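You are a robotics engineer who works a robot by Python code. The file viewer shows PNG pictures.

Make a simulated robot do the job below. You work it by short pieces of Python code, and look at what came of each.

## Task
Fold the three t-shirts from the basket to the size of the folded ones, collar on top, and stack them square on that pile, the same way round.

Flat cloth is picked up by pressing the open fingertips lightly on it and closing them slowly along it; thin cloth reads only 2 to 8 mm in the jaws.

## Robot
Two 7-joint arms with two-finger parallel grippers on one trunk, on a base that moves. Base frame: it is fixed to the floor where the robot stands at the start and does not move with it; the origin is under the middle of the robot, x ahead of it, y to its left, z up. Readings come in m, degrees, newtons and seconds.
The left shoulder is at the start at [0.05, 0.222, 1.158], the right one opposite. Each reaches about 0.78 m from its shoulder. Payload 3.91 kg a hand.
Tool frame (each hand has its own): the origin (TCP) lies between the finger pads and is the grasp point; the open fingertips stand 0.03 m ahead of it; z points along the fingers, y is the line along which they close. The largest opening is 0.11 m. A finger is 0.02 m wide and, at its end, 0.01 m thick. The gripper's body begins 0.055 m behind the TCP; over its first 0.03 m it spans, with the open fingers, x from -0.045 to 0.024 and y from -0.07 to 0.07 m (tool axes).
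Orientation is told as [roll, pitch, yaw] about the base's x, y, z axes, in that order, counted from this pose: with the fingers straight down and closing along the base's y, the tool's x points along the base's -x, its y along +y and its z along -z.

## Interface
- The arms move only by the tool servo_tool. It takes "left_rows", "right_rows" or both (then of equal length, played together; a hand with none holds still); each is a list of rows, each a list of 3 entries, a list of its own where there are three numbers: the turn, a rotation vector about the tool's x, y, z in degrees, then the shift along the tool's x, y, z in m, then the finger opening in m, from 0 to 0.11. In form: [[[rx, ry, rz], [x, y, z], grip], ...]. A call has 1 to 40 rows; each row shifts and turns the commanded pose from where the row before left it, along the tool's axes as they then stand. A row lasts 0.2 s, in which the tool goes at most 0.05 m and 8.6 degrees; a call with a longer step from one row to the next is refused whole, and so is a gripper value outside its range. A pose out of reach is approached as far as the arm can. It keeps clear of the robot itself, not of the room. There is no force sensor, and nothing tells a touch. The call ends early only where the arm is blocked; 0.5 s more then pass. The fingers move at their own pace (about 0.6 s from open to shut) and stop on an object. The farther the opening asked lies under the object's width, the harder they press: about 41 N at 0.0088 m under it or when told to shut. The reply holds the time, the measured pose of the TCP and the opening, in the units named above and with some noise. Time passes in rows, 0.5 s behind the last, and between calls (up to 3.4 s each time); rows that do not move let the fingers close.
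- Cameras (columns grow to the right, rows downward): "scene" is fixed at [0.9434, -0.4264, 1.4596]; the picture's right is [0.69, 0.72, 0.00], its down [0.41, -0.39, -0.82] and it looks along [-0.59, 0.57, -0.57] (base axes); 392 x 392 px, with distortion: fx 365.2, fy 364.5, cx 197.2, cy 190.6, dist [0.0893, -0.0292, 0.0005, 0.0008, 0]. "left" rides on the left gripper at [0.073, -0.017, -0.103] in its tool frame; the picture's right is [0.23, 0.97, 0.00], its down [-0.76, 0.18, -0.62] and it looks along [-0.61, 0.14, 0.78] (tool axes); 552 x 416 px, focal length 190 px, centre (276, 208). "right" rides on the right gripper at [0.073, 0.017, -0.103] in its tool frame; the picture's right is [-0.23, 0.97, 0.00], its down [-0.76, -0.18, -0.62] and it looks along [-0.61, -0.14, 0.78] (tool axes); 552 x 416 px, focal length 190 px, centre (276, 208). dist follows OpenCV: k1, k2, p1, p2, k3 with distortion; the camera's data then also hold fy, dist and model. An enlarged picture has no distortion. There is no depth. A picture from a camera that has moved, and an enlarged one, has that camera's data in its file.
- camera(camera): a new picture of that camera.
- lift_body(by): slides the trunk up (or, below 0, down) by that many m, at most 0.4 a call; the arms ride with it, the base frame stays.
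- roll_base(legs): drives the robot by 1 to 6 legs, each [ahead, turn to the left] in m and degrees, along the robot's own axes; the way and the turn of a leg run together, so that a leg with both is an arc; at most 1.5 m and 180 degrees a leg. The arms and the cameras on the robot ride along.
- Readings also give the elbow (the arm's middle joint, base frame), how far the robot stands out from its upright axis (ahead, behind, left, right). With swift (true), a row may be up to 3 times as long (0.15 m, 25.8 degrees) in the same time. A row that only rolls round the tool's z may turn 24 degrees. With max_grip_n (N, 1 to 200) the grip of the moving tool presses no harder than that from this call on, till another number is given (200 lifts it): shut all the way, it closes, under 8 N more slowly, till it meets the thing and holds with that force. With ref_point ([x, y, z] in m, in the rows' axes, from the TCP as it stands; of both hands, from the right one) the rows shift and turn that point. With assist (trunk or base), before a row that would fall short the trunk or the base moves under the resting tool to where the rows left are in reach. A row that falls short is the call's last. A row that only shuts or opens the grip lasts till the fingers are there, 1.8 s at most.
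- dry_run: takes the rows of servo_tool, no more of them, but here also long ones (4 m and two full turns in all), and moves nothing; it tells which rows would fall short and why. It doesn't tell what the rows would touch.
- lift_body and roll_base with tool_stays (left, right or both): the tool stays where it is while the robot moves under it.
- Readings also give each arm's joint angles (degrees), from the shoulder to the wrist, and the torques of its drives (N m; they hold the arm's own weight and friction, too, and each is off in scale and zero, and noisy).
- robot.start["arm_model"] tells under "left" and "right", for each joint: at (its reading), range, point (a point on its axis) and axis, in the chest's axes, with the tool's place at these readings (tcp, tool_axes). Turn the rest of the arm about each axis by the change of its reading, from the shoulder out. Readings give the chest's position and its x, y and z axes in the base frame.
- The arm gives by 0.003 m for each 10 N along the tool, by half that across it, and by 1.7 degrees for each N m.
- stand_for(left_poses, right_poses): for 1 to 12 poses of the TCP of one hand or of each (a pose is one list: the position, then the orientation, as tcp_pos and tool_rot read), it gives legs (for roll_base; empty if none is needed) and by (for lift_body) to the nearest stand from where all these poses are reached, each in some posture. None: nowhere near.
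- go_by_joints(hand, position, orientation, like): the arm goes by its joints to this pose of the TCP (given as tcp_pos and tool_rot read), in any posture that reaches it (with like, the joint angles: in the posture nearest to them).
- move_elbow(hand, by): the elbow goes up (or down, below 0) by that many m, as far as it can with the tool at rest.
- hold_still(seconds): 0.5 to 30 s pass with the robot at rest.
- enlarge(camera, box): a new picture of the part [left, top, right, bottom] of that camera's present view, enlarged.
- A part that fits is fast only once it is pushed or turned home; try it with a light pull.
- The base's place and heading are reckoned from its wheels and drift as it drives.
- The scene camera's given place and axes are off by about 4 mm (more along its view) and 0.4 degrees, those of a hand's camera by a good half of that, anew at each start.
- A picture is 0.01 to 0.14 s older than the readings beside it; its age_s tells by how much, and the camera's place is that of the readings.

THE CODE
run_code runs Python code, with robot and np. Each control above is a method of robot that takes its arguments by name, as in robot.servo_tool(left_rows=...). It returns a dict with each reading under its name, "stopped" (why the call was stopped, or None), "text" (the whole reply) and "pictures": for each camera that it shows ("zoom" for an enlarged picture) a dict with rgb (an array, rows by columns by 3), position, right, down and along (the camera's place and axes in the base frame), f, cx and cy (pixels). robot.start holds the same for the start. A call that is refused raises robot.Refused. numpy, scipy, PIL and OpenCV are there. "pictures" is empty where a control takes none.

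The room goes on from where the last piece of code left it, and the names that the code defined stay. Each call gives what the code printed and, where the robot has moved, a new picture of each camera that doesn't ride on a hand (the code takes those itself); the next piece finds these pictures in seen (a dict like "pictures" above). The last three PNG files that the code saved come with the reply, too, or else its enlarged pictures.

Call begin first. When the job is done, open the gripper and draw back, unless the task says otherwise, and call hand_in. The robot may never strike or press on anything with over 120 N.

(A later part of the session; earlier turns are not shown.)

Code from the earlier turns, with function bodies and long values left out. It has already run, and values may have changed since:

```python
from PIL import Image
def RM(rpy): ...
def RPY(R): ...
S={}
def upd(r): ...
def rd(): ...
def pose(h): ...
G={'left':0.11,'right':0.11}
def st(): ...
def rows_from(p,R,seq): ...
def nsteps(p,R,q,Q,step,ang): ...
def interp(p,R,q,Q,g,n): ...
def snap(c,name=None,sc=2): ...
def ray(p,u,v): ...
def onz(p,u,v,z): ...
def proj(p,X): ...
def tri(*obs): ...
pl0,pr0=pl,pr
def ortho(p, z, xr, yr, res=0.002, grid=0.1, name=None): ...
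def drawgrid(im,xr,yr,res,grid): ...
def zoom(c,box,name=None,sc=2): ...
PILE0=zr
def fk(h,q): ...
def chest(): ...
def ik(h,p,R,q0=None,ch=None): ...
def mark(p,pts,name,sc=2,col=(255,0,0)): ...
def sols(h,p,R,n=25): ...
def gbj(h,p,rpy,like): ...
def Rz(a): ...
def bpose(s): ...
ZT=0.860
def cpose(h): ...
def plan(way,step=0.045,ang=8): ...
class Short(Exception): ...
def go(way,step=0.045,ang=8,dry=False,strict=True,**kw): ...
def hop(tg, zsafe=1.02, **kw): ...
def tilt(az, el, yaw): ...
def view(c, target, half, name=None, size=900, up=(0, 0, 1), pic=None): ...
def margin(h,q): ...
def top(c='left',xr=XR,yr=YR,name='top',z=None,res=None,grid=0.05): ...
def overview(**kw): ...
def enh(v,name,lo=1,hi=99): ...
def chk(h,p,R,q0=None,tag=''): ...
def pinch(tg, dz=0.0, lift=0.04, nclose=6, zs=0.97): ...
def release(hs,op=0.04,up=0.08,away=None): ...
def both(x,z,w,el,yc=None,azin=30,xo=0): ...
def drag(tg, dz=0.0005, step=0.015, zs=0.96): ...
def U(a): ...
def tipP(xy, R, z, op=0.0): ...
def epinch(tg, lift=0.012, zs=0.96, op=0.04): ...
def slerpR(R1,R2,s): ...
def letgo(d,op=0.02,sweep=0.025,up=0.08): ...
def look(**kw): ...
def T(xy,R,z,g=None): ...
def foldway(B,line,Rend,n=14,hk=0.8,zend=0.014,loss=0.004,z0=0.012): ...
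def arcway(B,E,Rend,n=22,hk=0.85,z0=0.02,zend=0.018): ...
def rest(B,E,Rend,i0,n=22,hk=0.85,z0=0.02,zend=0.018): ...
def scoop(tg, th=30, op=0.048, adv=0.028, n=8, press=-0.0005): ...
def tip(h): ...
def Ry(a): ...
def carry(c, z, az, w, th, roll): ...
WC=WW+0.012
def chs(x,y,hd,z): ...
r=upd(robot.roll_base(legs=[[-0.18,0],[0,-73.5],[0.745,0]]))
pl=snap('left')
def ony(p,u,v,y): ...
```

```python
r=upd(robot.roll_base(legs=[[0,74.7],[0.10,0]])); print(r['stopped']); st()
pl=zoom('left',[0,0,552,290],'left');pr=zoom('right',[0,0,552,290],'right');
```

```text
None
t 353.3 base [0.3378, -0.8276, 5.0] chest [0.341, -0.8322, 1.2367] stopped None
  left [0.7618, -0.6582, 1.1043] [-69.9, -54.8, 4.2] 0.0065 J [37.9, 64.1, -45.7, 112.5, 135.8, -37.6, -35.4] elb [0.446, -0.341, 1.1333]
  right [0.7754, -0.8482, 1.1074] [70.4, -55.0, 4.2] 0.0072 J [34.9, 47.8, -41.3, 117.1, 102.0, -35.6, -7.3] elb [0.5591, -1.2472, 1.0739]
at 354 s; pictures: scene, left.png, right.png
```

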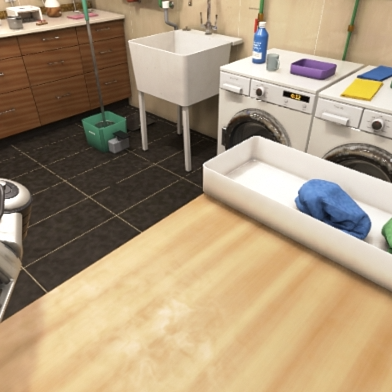

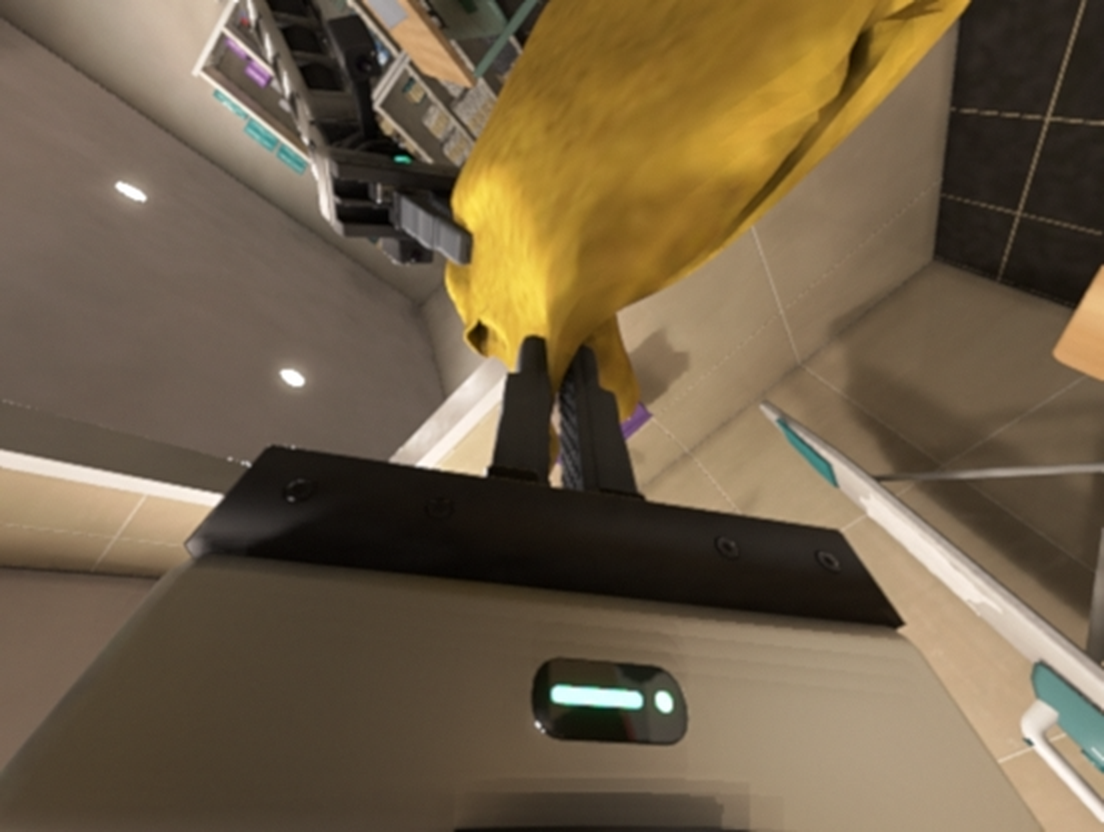

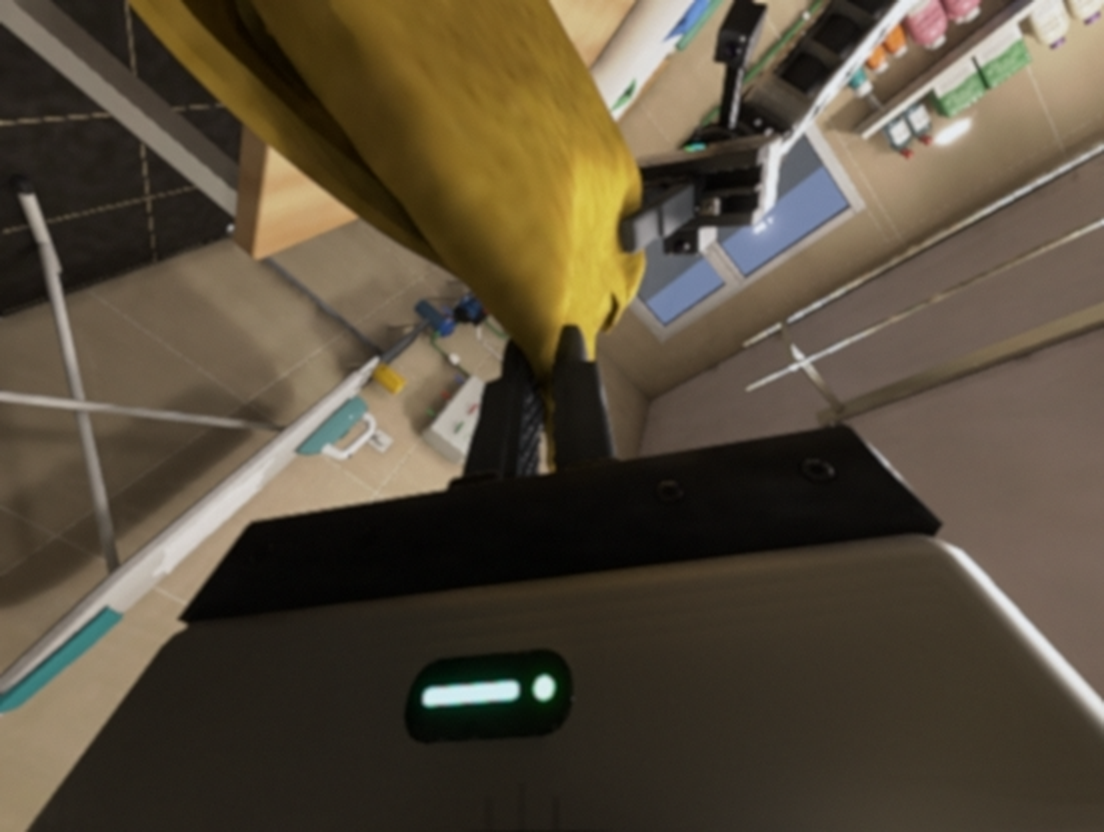

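```python
print(tri((pl,1055/2,358/2),(pr,256/2,258/2)),onz(pl,1055/2,358/2,ZT),onz(pr,256/2,258/2,ZT))
print('old',onz(pr0,410/2,334/2,ZT),onz(PILE0,236/2,355/2,ZT))
w=[carry([0.74,-0.64],1.09,5,WC,62,40),carry([0.70,-0.58],1.08,5,WC,52,25)]
r=go(w,dry=True,step=0.02)
if 'every' in r['text']: go(w,step=0.02); st()
pl=zoom('left',[0,0,552,290],'left');pr=zoom('right',[0,0,552,290],'right');
```

```text
(array([ 1.0697, -0.6381,  0.8583]), [2.1, 1.3]) [ 1.0712 -0.6381  0.86  ] [ 1.0625 -0.6433  0.86  ]
old [ 1.0785 -0.6373  0.86  ] [ 0.6528 -0.6739  0.86  ]
every row is in reach (rows 11)
t 357.5 base [0.3383, -0.8275, 5.0] chest [0.341, -0.8322, 1.2367] stopped None
  left [0.683, -0.4891, 1.0963] [-51.8, -25.2, 4.9] 0.0065 J [26.7, 99.2, -39.6, 111.5, 151.6, -53.5, -24.1] elb [0.3451, -0.3086, 1.275]
  right [0.699, -0.6696, 1.0966] [52.0, -25.0, 5.2] 0.0072 J [50.0, 11.6, -58.7, 116.7, 47.6, -67.7, 71.0] elb [0.6441, -1.0717, 1.0545]
at 358 s; pictures: scene, left.png, right.png
```

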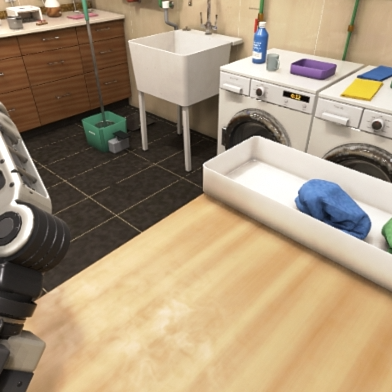

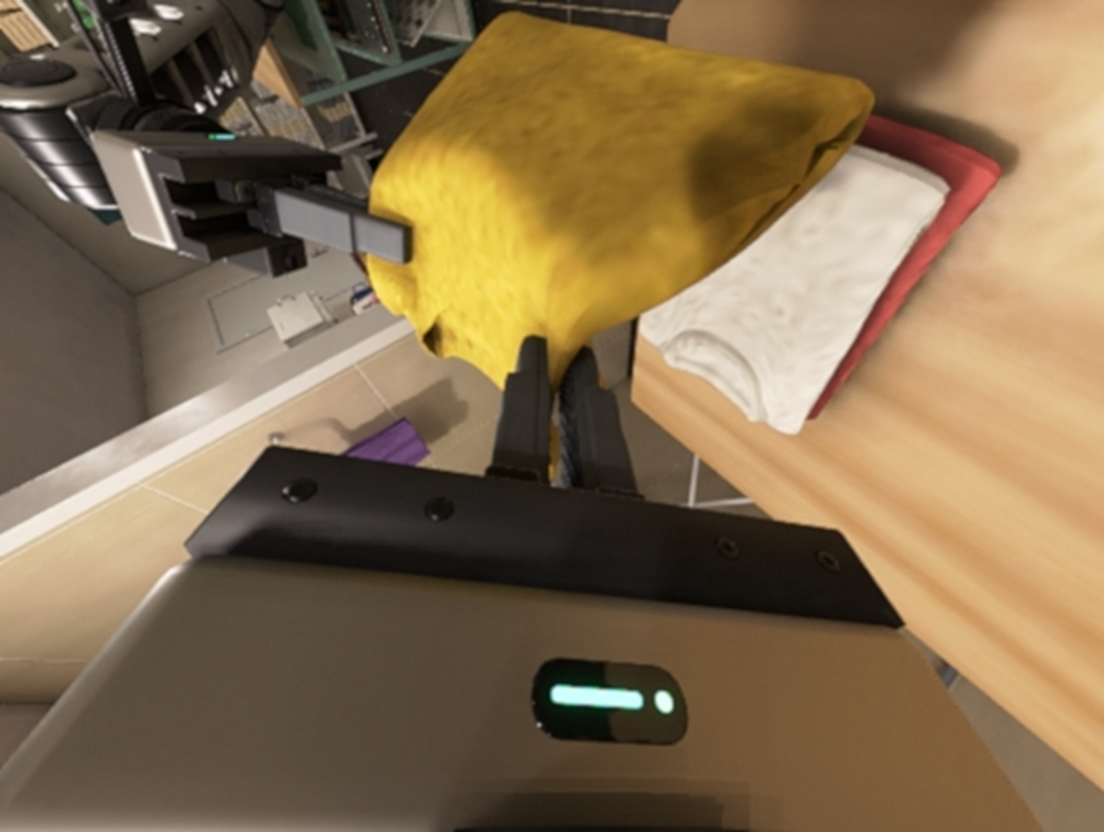

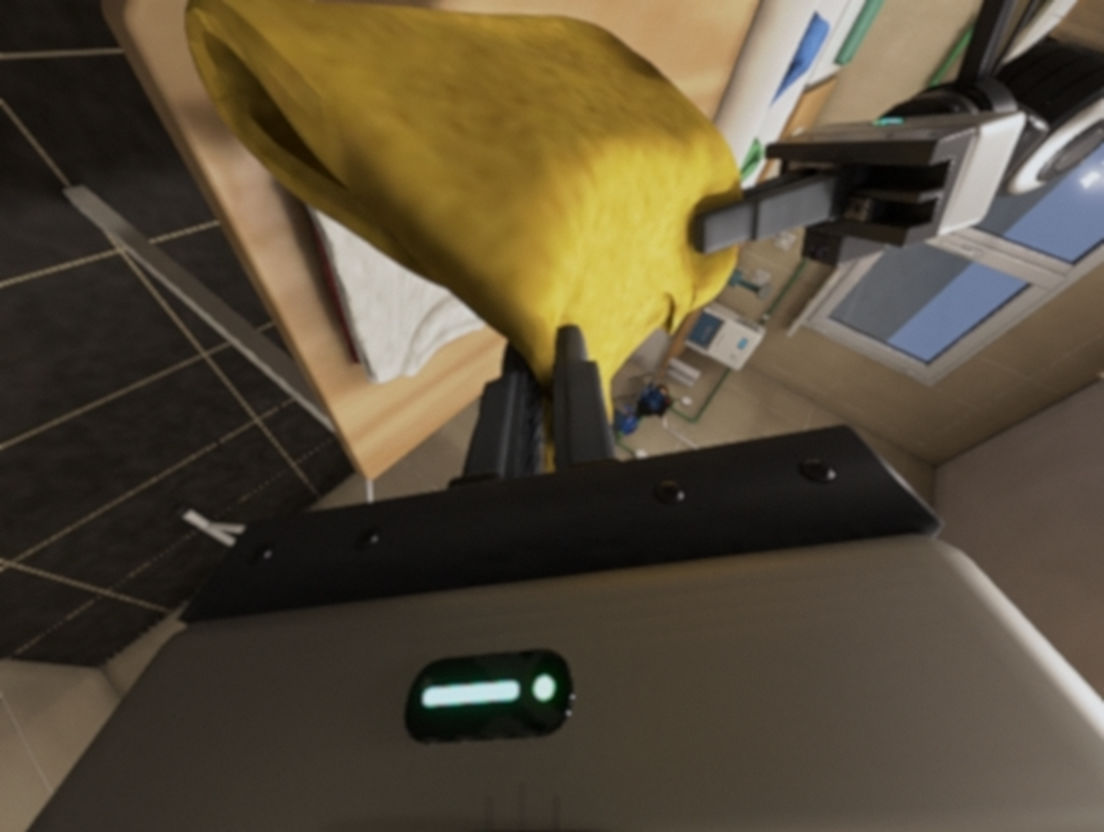

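```python
r=upd(robot.roll_base(legs=[[0.045,0]],tool_stays='both')); print(r['stopped']); st()
pl=zoom('left',[280,10,552,240]);pr=zoom('right',[50,0,330,250])
print(tri((pl,*proj(pl,[0.885,-0.628,0.895])),(pr,*proj(pr,[0.885,-0.628,0.895]))))
a=ortho(pl,0.895,(0.6,0.95),(-0.72,-0.37),res=0.0005,grid=0.05);b=ortho(pr,0.895,(0.6,0.95),(-0.72,-0.37),res=0.0005,grid=0.05)
Image.fromarray(np.hstack([a,b])).save('a.png');Image.fromarray(pl['rgb']).resize((1104,832)).save('left.png')
```

```text
None
t 360.1 base [0.381, -0.8296, 5.1] chest [0.383, -0.8278, 1.2369] stopped None
  left [0.6818, -0.4897, 1.0961] [-51.9, -25.3, 4.9] 0.0065 J [31.3, 109.7, -51.1, 119.3, 161.3, -50.3, -35.2] elb [0.3539, -0.3206, 1.319]
  right [0.6984, -0.6698, 1.0967] [52.0, -25.1, 5.2] 0.0072 J [47.3, 11.0, -61.2, 124.8, 41.5, -71.9, 77.3] elb [0.679, -1.065, 1.0479]
(array([ 0.885, -0.628,  0.895]), [0.0, 0.0])
at 360 s; pictures: scene, a.png, left.png
```

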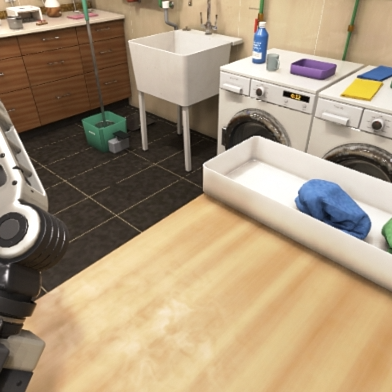

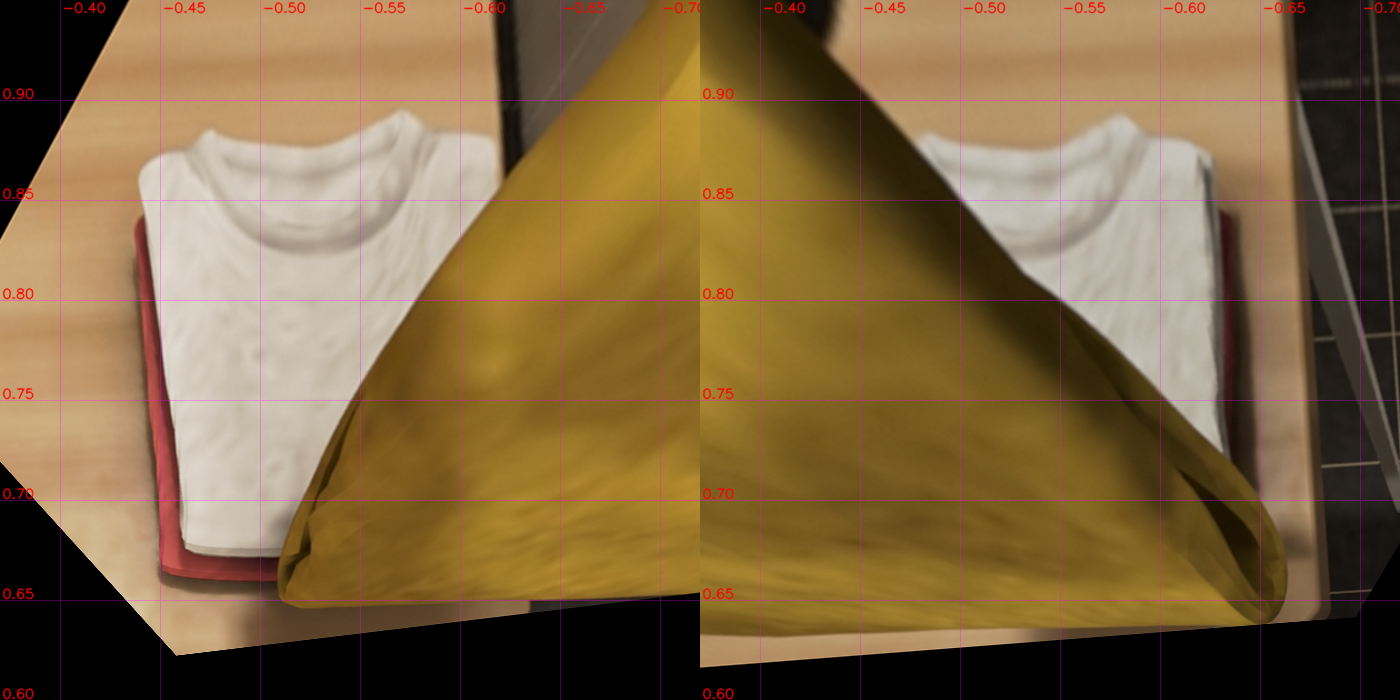

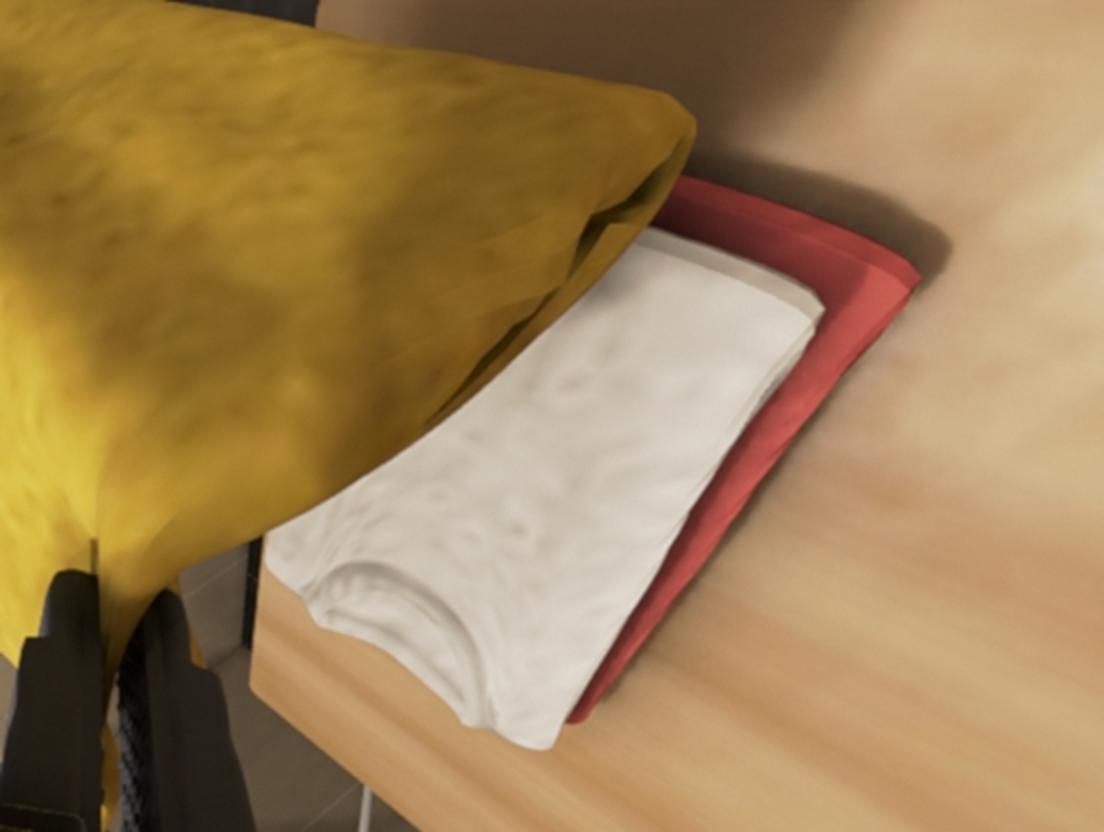

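```python
def layway(pc,ax,ztop,Lg=0.053,lat=-0.004,daz=-1.8,w=None,half=0.102):
    w=w or WC; u=U(ax); v=U(ax+90); pc=np.array([pc[0],pc[1],0.]); g=pc+u*Lg+v*lat; L=Lg+half; az=ax+daz
    return [carry(g-u*(L-0.05),ztop+0.165,az,w,58,42),carry(g-u*(L-0.055),ztop+0.147,az,w,58,42),carry(g-u*(L-0.105),ztop+0.118,az,w,58,34),carry(g-u*(L-0.139),ztop+0.072,az,w,58,18),carry(g-u*0.002,ztop+0.035,az,w,58,5),carry(g,ztop+0.018,az,w,58,0)]
w=layway((0.779,-0.54),5,0.892)
r=go(w,dry=True,step=0.015)
if 'every' in r['text']:
    go(w[:3],step=0.015); st()
    pl=zoom('left',[150,0,552,290],'left');pr=zoom('right',[0,0,400,290],'right');
```

```text
every row is in reach (rows 19)
t 362.8 base [0.3812, -0.8295, 5.1] chest [0.3829, -0.8285, 1.2406] stopped None
  left [0.7677, -0.4516, 1.0236] [-58.0, -34.0, 3.3] 0.0065 J [58.0, 83.5, -80.0, 90.1, 158.0, -59.3, -49.5] elb [0.4346, -0.3072, 1.2151]
  right [0.7782, -0.6362, 1.0221] [57.8, -33.9, 3.5] 0.0072 J [45.6, 13.1, -68.3, 103.4, 39.9, -42.4, 60.9] elb [0.673, -1.0765, 1.0428]
at 363 s; pictures: scene, left.png, right.png
```

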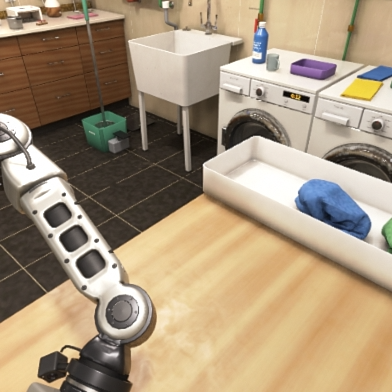

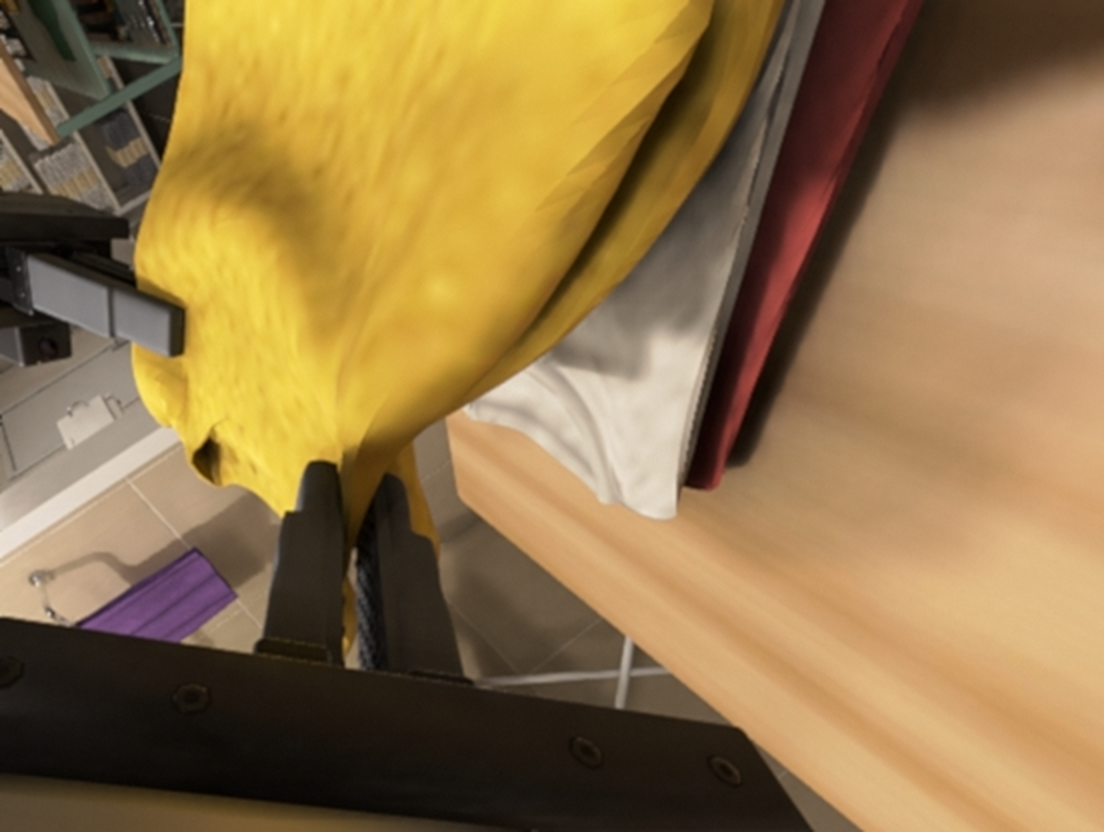

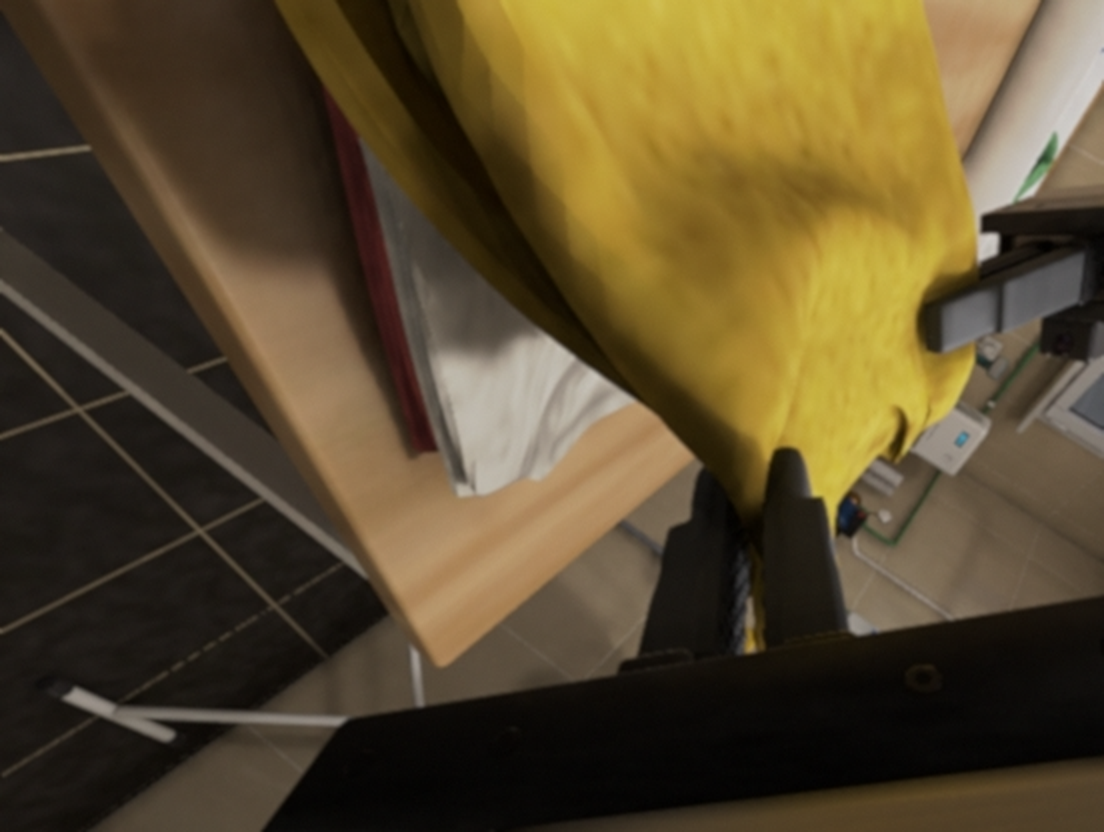

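```python
go(w[3:],step=0.012); st()
pl=zoom('left',[100,0,552,290],'left');pr=zoom('right',[0,0,450,290],'right');
```

```text
t 365.6 base [0.3812, -0.8296, 5.1] chest [0.3827, -0.8294, 1.2413] stopped None
  left [0.827, -0.4487, 0.9311] [-58.5, 0.1, 3.3] 0.0063 J [60.1, 52.0, -81.3, 44.8, 145.2, -86.0, -25.1] elb [0.566, -0.3655, 1.1449]
  right [0.838, -0.6317, 0.9288] [58.7, -0.2, 3.2] 0.0068 J [48.3, 4.1, -65.0, 65.5, 88.9, -44.9, 34.5] elb [0.6802, -1.0275, 1.0476]
at 366 s; pictures: scene, left.png, right.png
```

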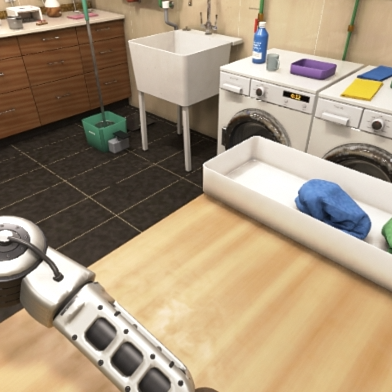

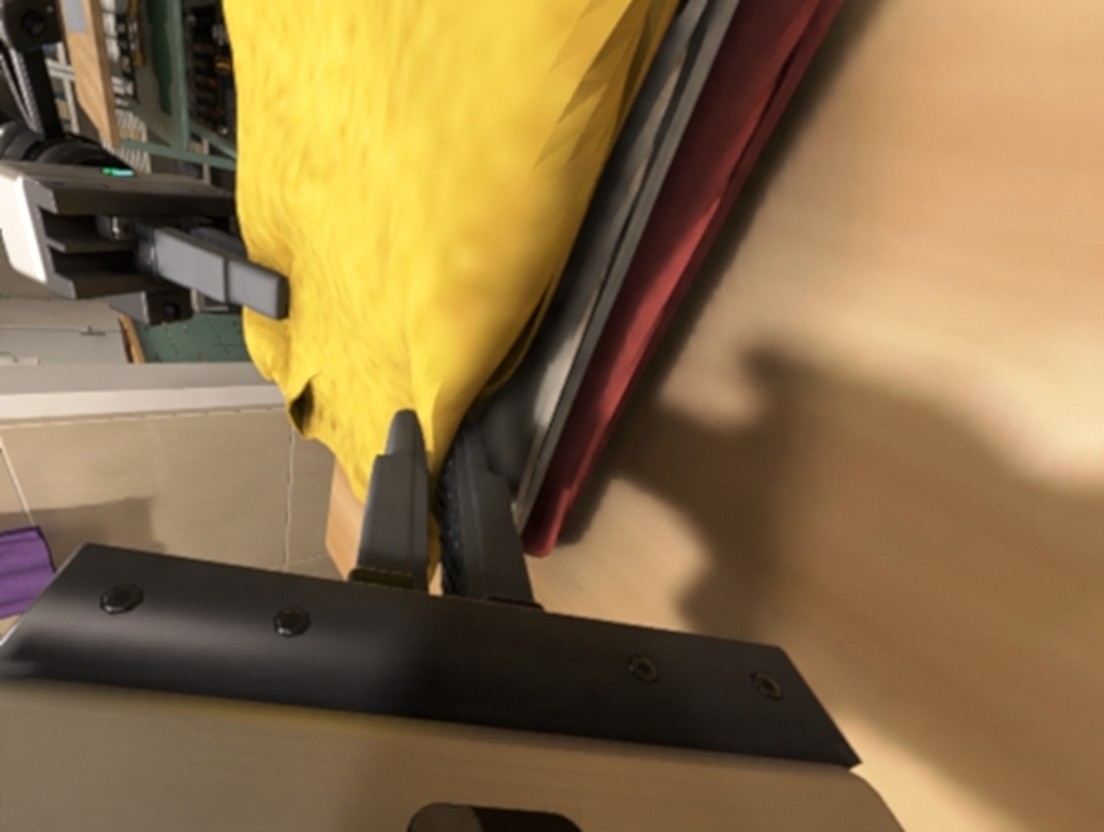

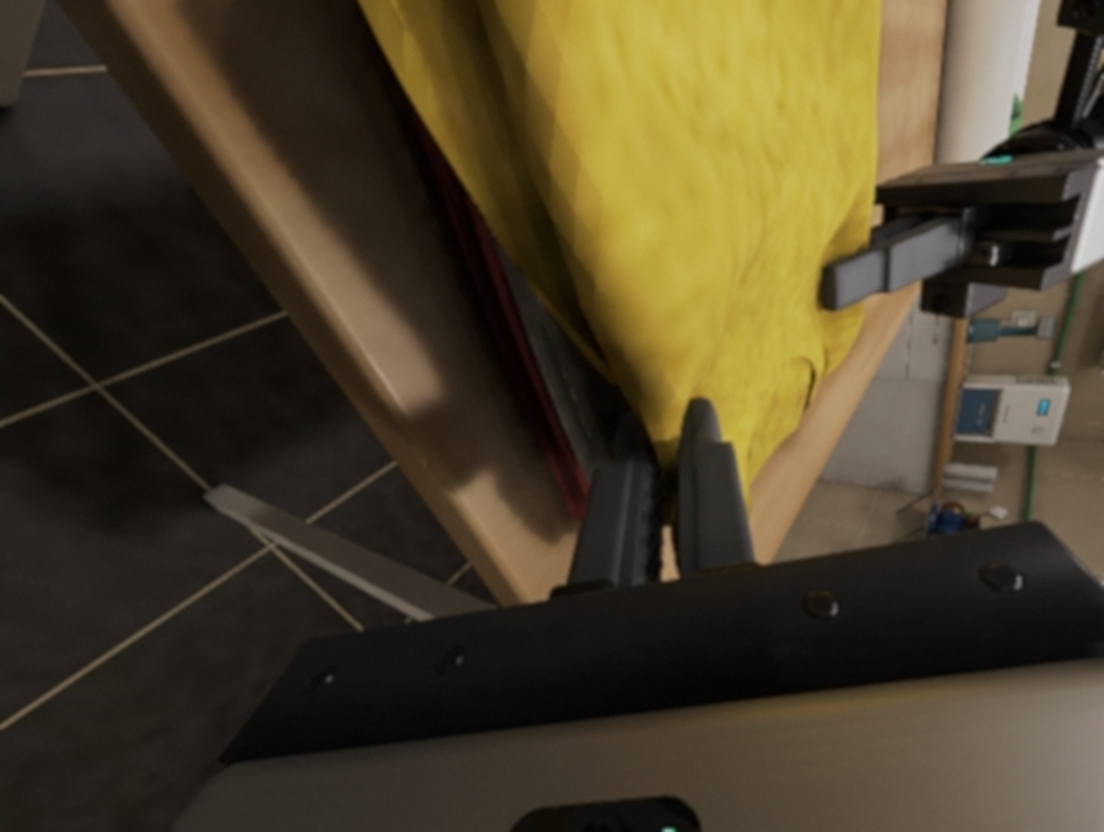

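```python
def unhand(az,op=0.035,out=0.055,down=0.003):
    w=[{'n':4,'slowgrip':1},{'step':0.008},{'step':0.03}]
    for h,s in(('left',1),('right',-1)):
        p,R=cpose(h); y=R[:,1]*np.sign(R[2,1]); p1=p+y*(op-0.006)/2-[0,0,down]; p2=p1+U(az+90)*s*out
        w[0][h]=(p1,R,op); w[1][h]=(p2,); w[2][h]=(p2+[-0.03,0,0.09]+U(az+90)*s*0.01,)
    go(w)
G['left']=G['right']=0.006
unhand(5)
go({'left':([0.66,-0.36,1.10],tilt(-90,25,0),0.11),'right':([0.72,-0.72,1.08],tilt(90,25,0),0.11)})
go({'right':([0.70,-0.57,1.18],tilt(0,0,10),0.11)}); st()
pr=top('right',xr=(0.6,0.95),yr=(-0.72,-0.37),z=0.92);view('left',[0.78,-0.54,0.9],0.15,'a');
```

```text
short right 0.023 3 [0.7029, -0.5896, 1.1681] [3.1, 0.0, 8.8] [106.8, -23.6, -84.1, 61.5, 104.3, -93.3, 82.9]
['t: 372.9', 'right hand out of reach, approached as far as the arm can: row 5 (row 5: joint 2 at its end (1 is at the shoulder); short by 0.024 m and 4.0 degrees)', "right joints allow a turn about the tool's z of: [90.0, -250.0]"]
Traceback (most recent call last):
  File "code79", line 10, in <module>
    go({'right':([0.70,-0.57,1.18],tilt(0,0,10),0.11)}); st()
    ~~^^^^^^^^^^^^^^^^^^^^^^^^^^^^^^^^^^^^^^^^^^^^^^^^^
  File "code22", line 45, in go
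    if strict: raise Short()
               ^^^^^^^^^^^^^
Short
at 373 s; pictures: scene
```

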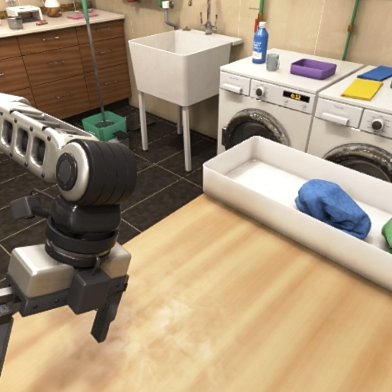

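```python
pr=top('right',xr=(0.62,0.95),yr=(-0.70,-0.37),z=0.92);va=view('left',[0.78,-0.54,0.9],0.15,'a');
```

```text
at 373 s; pictures: top.png, a.png
```

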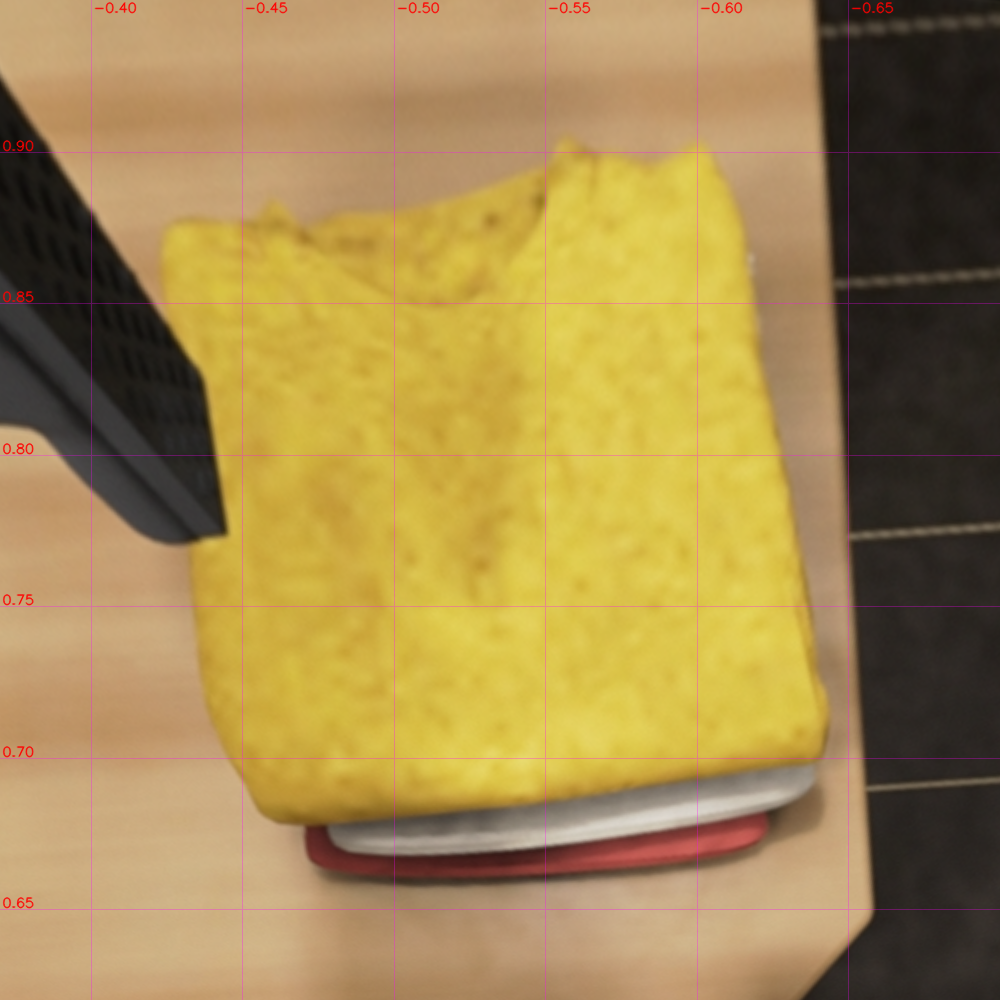

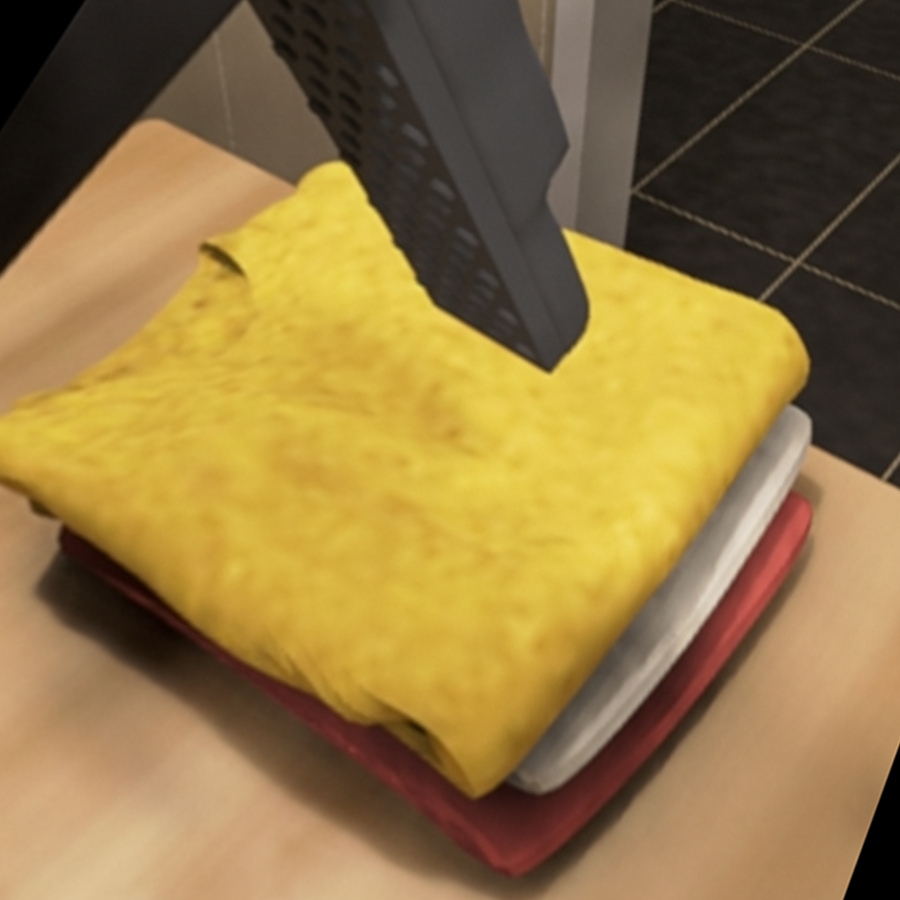

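```python
def tp(x,y,z=0.92): return (pr,*proj(pr,[x,y,z]))
print('Y nearL',tri((va,478,797),tp(0.679,-0.462)));print('Y nearR',tri((va,805,375),tp(0.702,-0.64)))
print('Y farR',tri((va,335,165),tp(0.902,-0.602)));print('collarR',tri((va,203,245),tp(0.904,-0.557)))
print('W nearL',tri((va,535,792),tp(0.670,-0.483)));print('W nearR',tri((va,808,430),tp(0.690,-0.637)))
print('R nearL',tri((va,515,875),tp(0.664,-0.473)));print('R nearR',tri((va,810,515),tp(0.674,-0.621)))
go({'left':([0.76,-0.30,0.99],tilt(-90,60,0),0.11),'right':([0.78,-0.78,0.99],tilt(90,60,0),0.11)})
va=view('left',[0.78,-0.50,0.9],0.15,'a');vb=view('right',[0.78,-0.58,0.9],0.15,'b');
```

```text
Y nearL (array([ 0.6847, -0.4537,  0.8999]), [10.8, 4.0])
Y nearR (array([ 0.7045, -0.641 ,  0.9118]), [2.4, 1.2])
Y farR (array([ 0.8937, -0.6017,  0.9304]), [0.4, 0.2])
collarR (array([ 0.9192, -0.5547,  0.9037]), [5.3, 1.8])
W nearL (array([ 0.6778, -0.4714,  0.8858]), [14.0, 5.4])
W nearR (array([ 0.697 , -0.6406,  0.8899]), [4.9, 2.3])
R nearL (array([ 0.6718, -0.4554,  0.8695]), [10.0, 3.8])
R nearR (array([ 0.682 , -0.6251,  0.8695]), [4.3, 2.0])
at 376 s; pictures: scene, a.png, b.png
```

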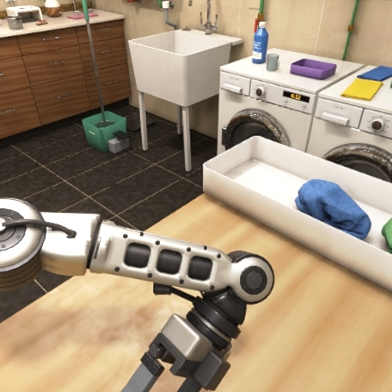

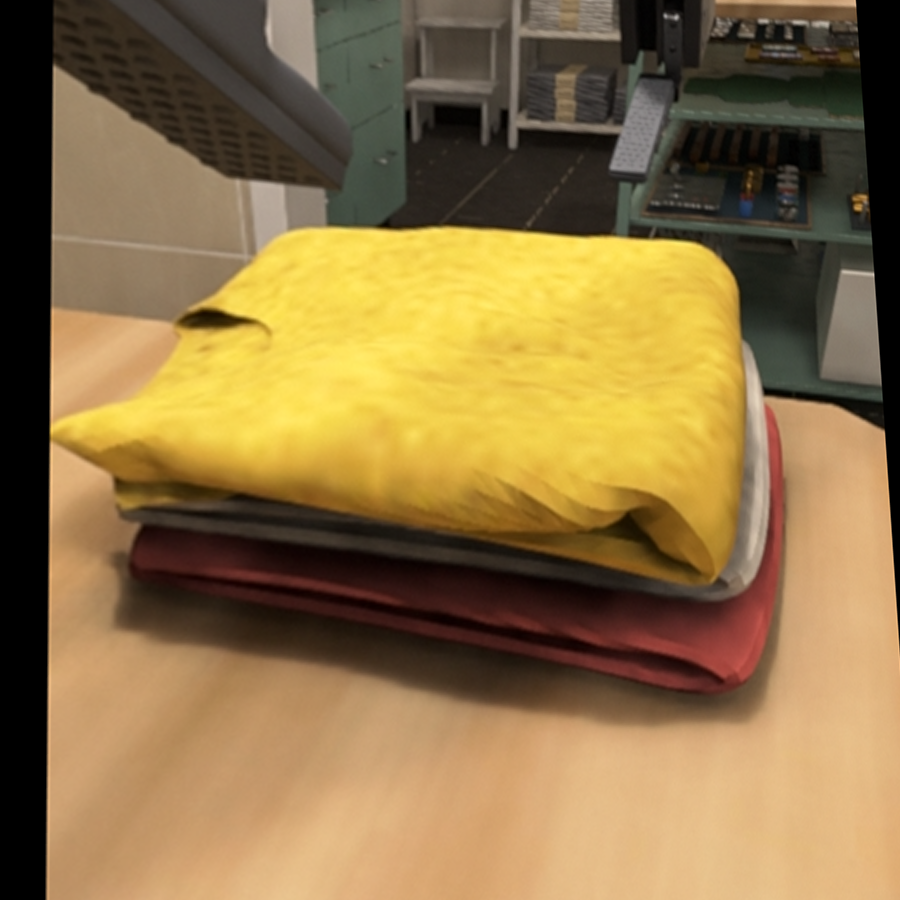

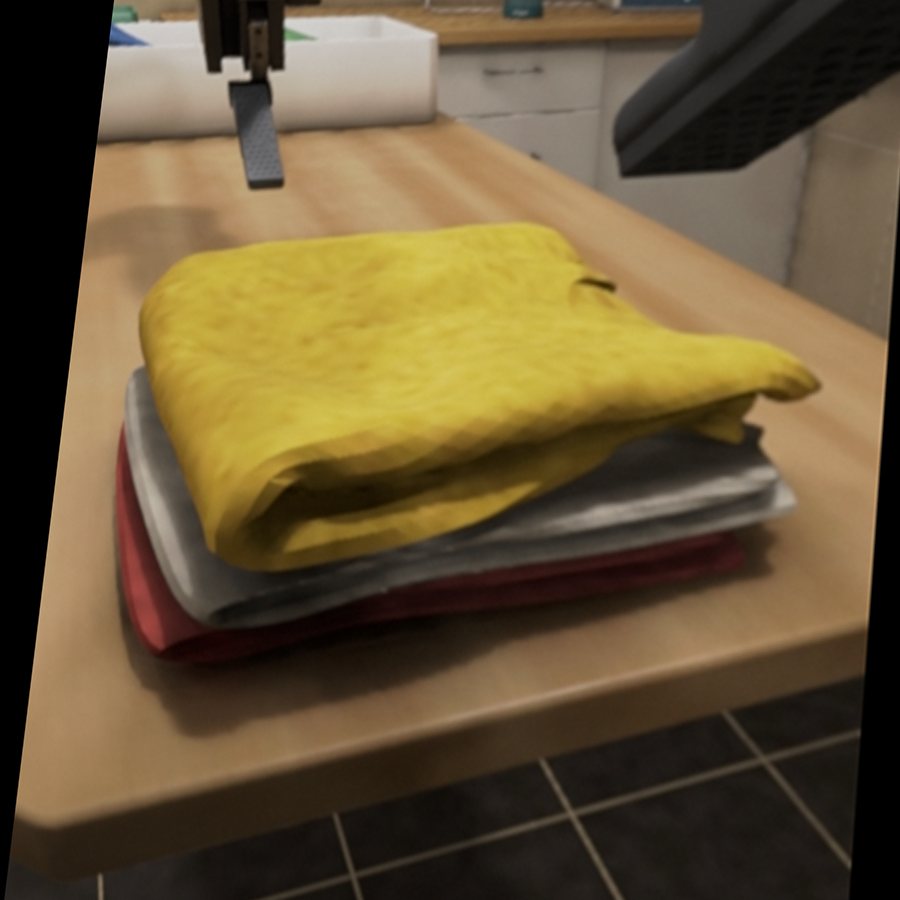

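```python
go({'right':([0.72,-0.72,1.1],tilt(90,20,0),0.11)})
RL=tilt(-85,10,-85)
def TT(xy,R,z,g=None): return (np.array([xy[0],xy[1],z])-0.03*R[:,2],R,g)
go([{'left':TT((0.76,-0.36),RL,0.99,0.085)},{'left':TT((0.812,-0.395),RL,0.94)},{'left':TT((0.812,-0.402),RL,0.897),'step':0.015}]); st()
va=view('left',[0.80,-0.45,0.9],0.1,'a',up=(0,-1,0.3));vb=view('right',[0.78,-0.5,0.9],0.15,'b');
```

```text
t 381.5 base [0.3812, -0.8295, 5.1] chest [0.3833, -0.8271, 1.243] stopped None
  left [0.8126, -0.3973, 0.9268] [-0.3, -9.9, -85.1] 0.0851 J [83.0, 62.9, -104.9, 78.5, 101.5, -66.5, -78.3] elb [0.5446, -0.3341, 1.2203]
  right [0.7168, -0.7207, 1.099] [20.3, -0.1, -0.3] 0.1102 J [94.4, 14.5, -87.7, 109.7, 91.2, -71.9, 101.3] elb [0.7462, -1.0711, 1.2655]
at 381 s; pictures: scene, a.png, b.png
```

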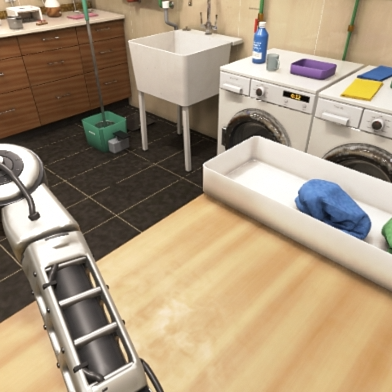

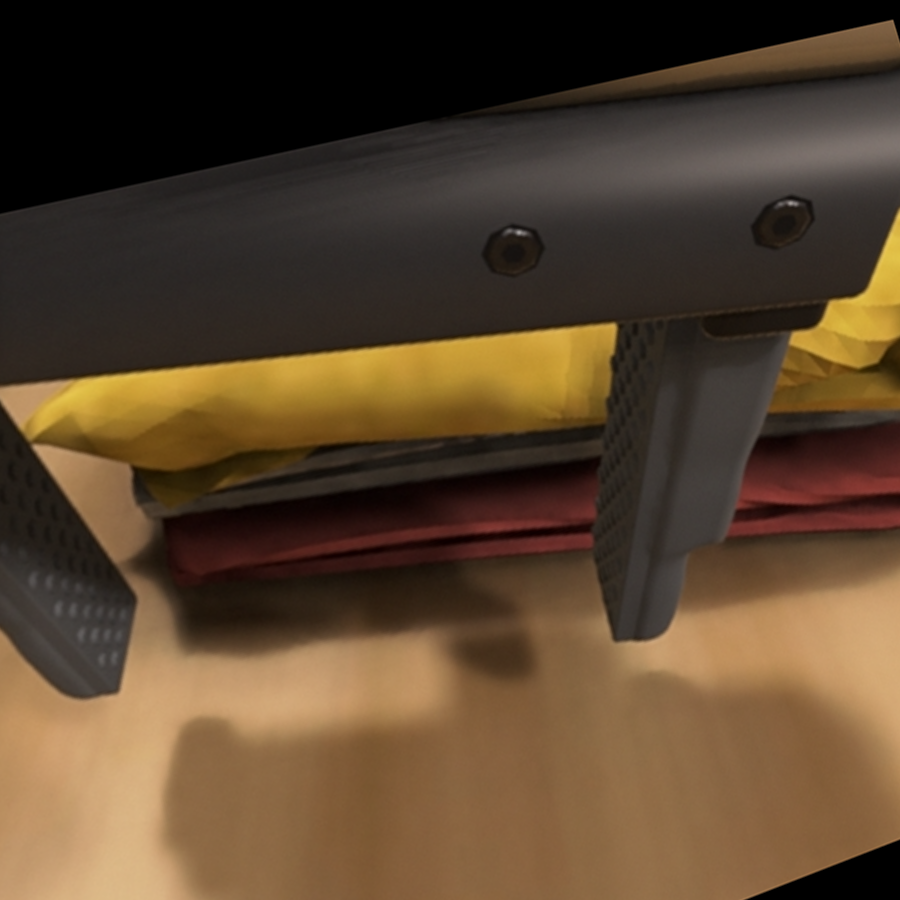

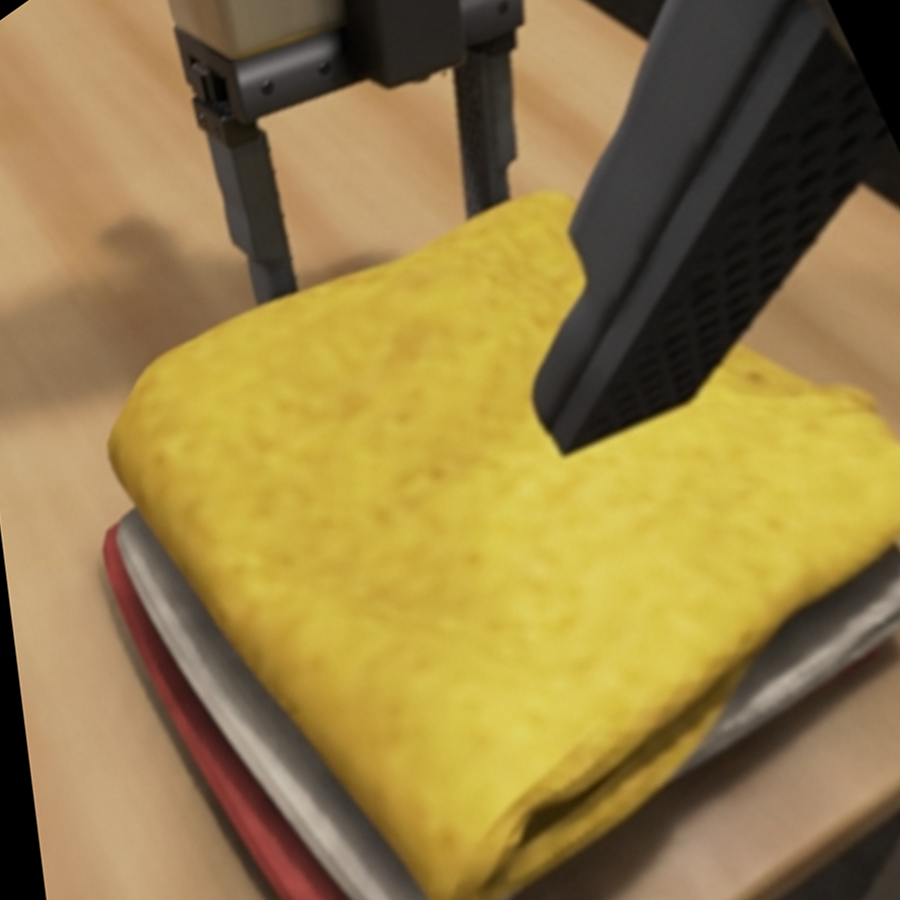

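```python
go([{'left':TT((0.802,-0.410),RL,0.897)},{'left':TT((0.804,-0.439),RL,0.897),'step':0.005},{'left':TT((0.80,-0.41),RL,0.899),'step':0.01},{'left':TT((0.76,-0.36),RL,1.0)},{'left':([0.66,-0.34,1.10],tilt(-90,25,-30),0.11)}])
PV=([0.70,-0.60,1.16],tilt(90,6,10),0.11)
go({'right':PV})
pr=top('right',xr=(0.62,0.95),yr=(-0.70,-0.37),z=0.915);va=view('left',[0.78,-0.54,0.9],0.15,'a');
```

```text
at 388 s; pictures: scene, top.png, a.png
```

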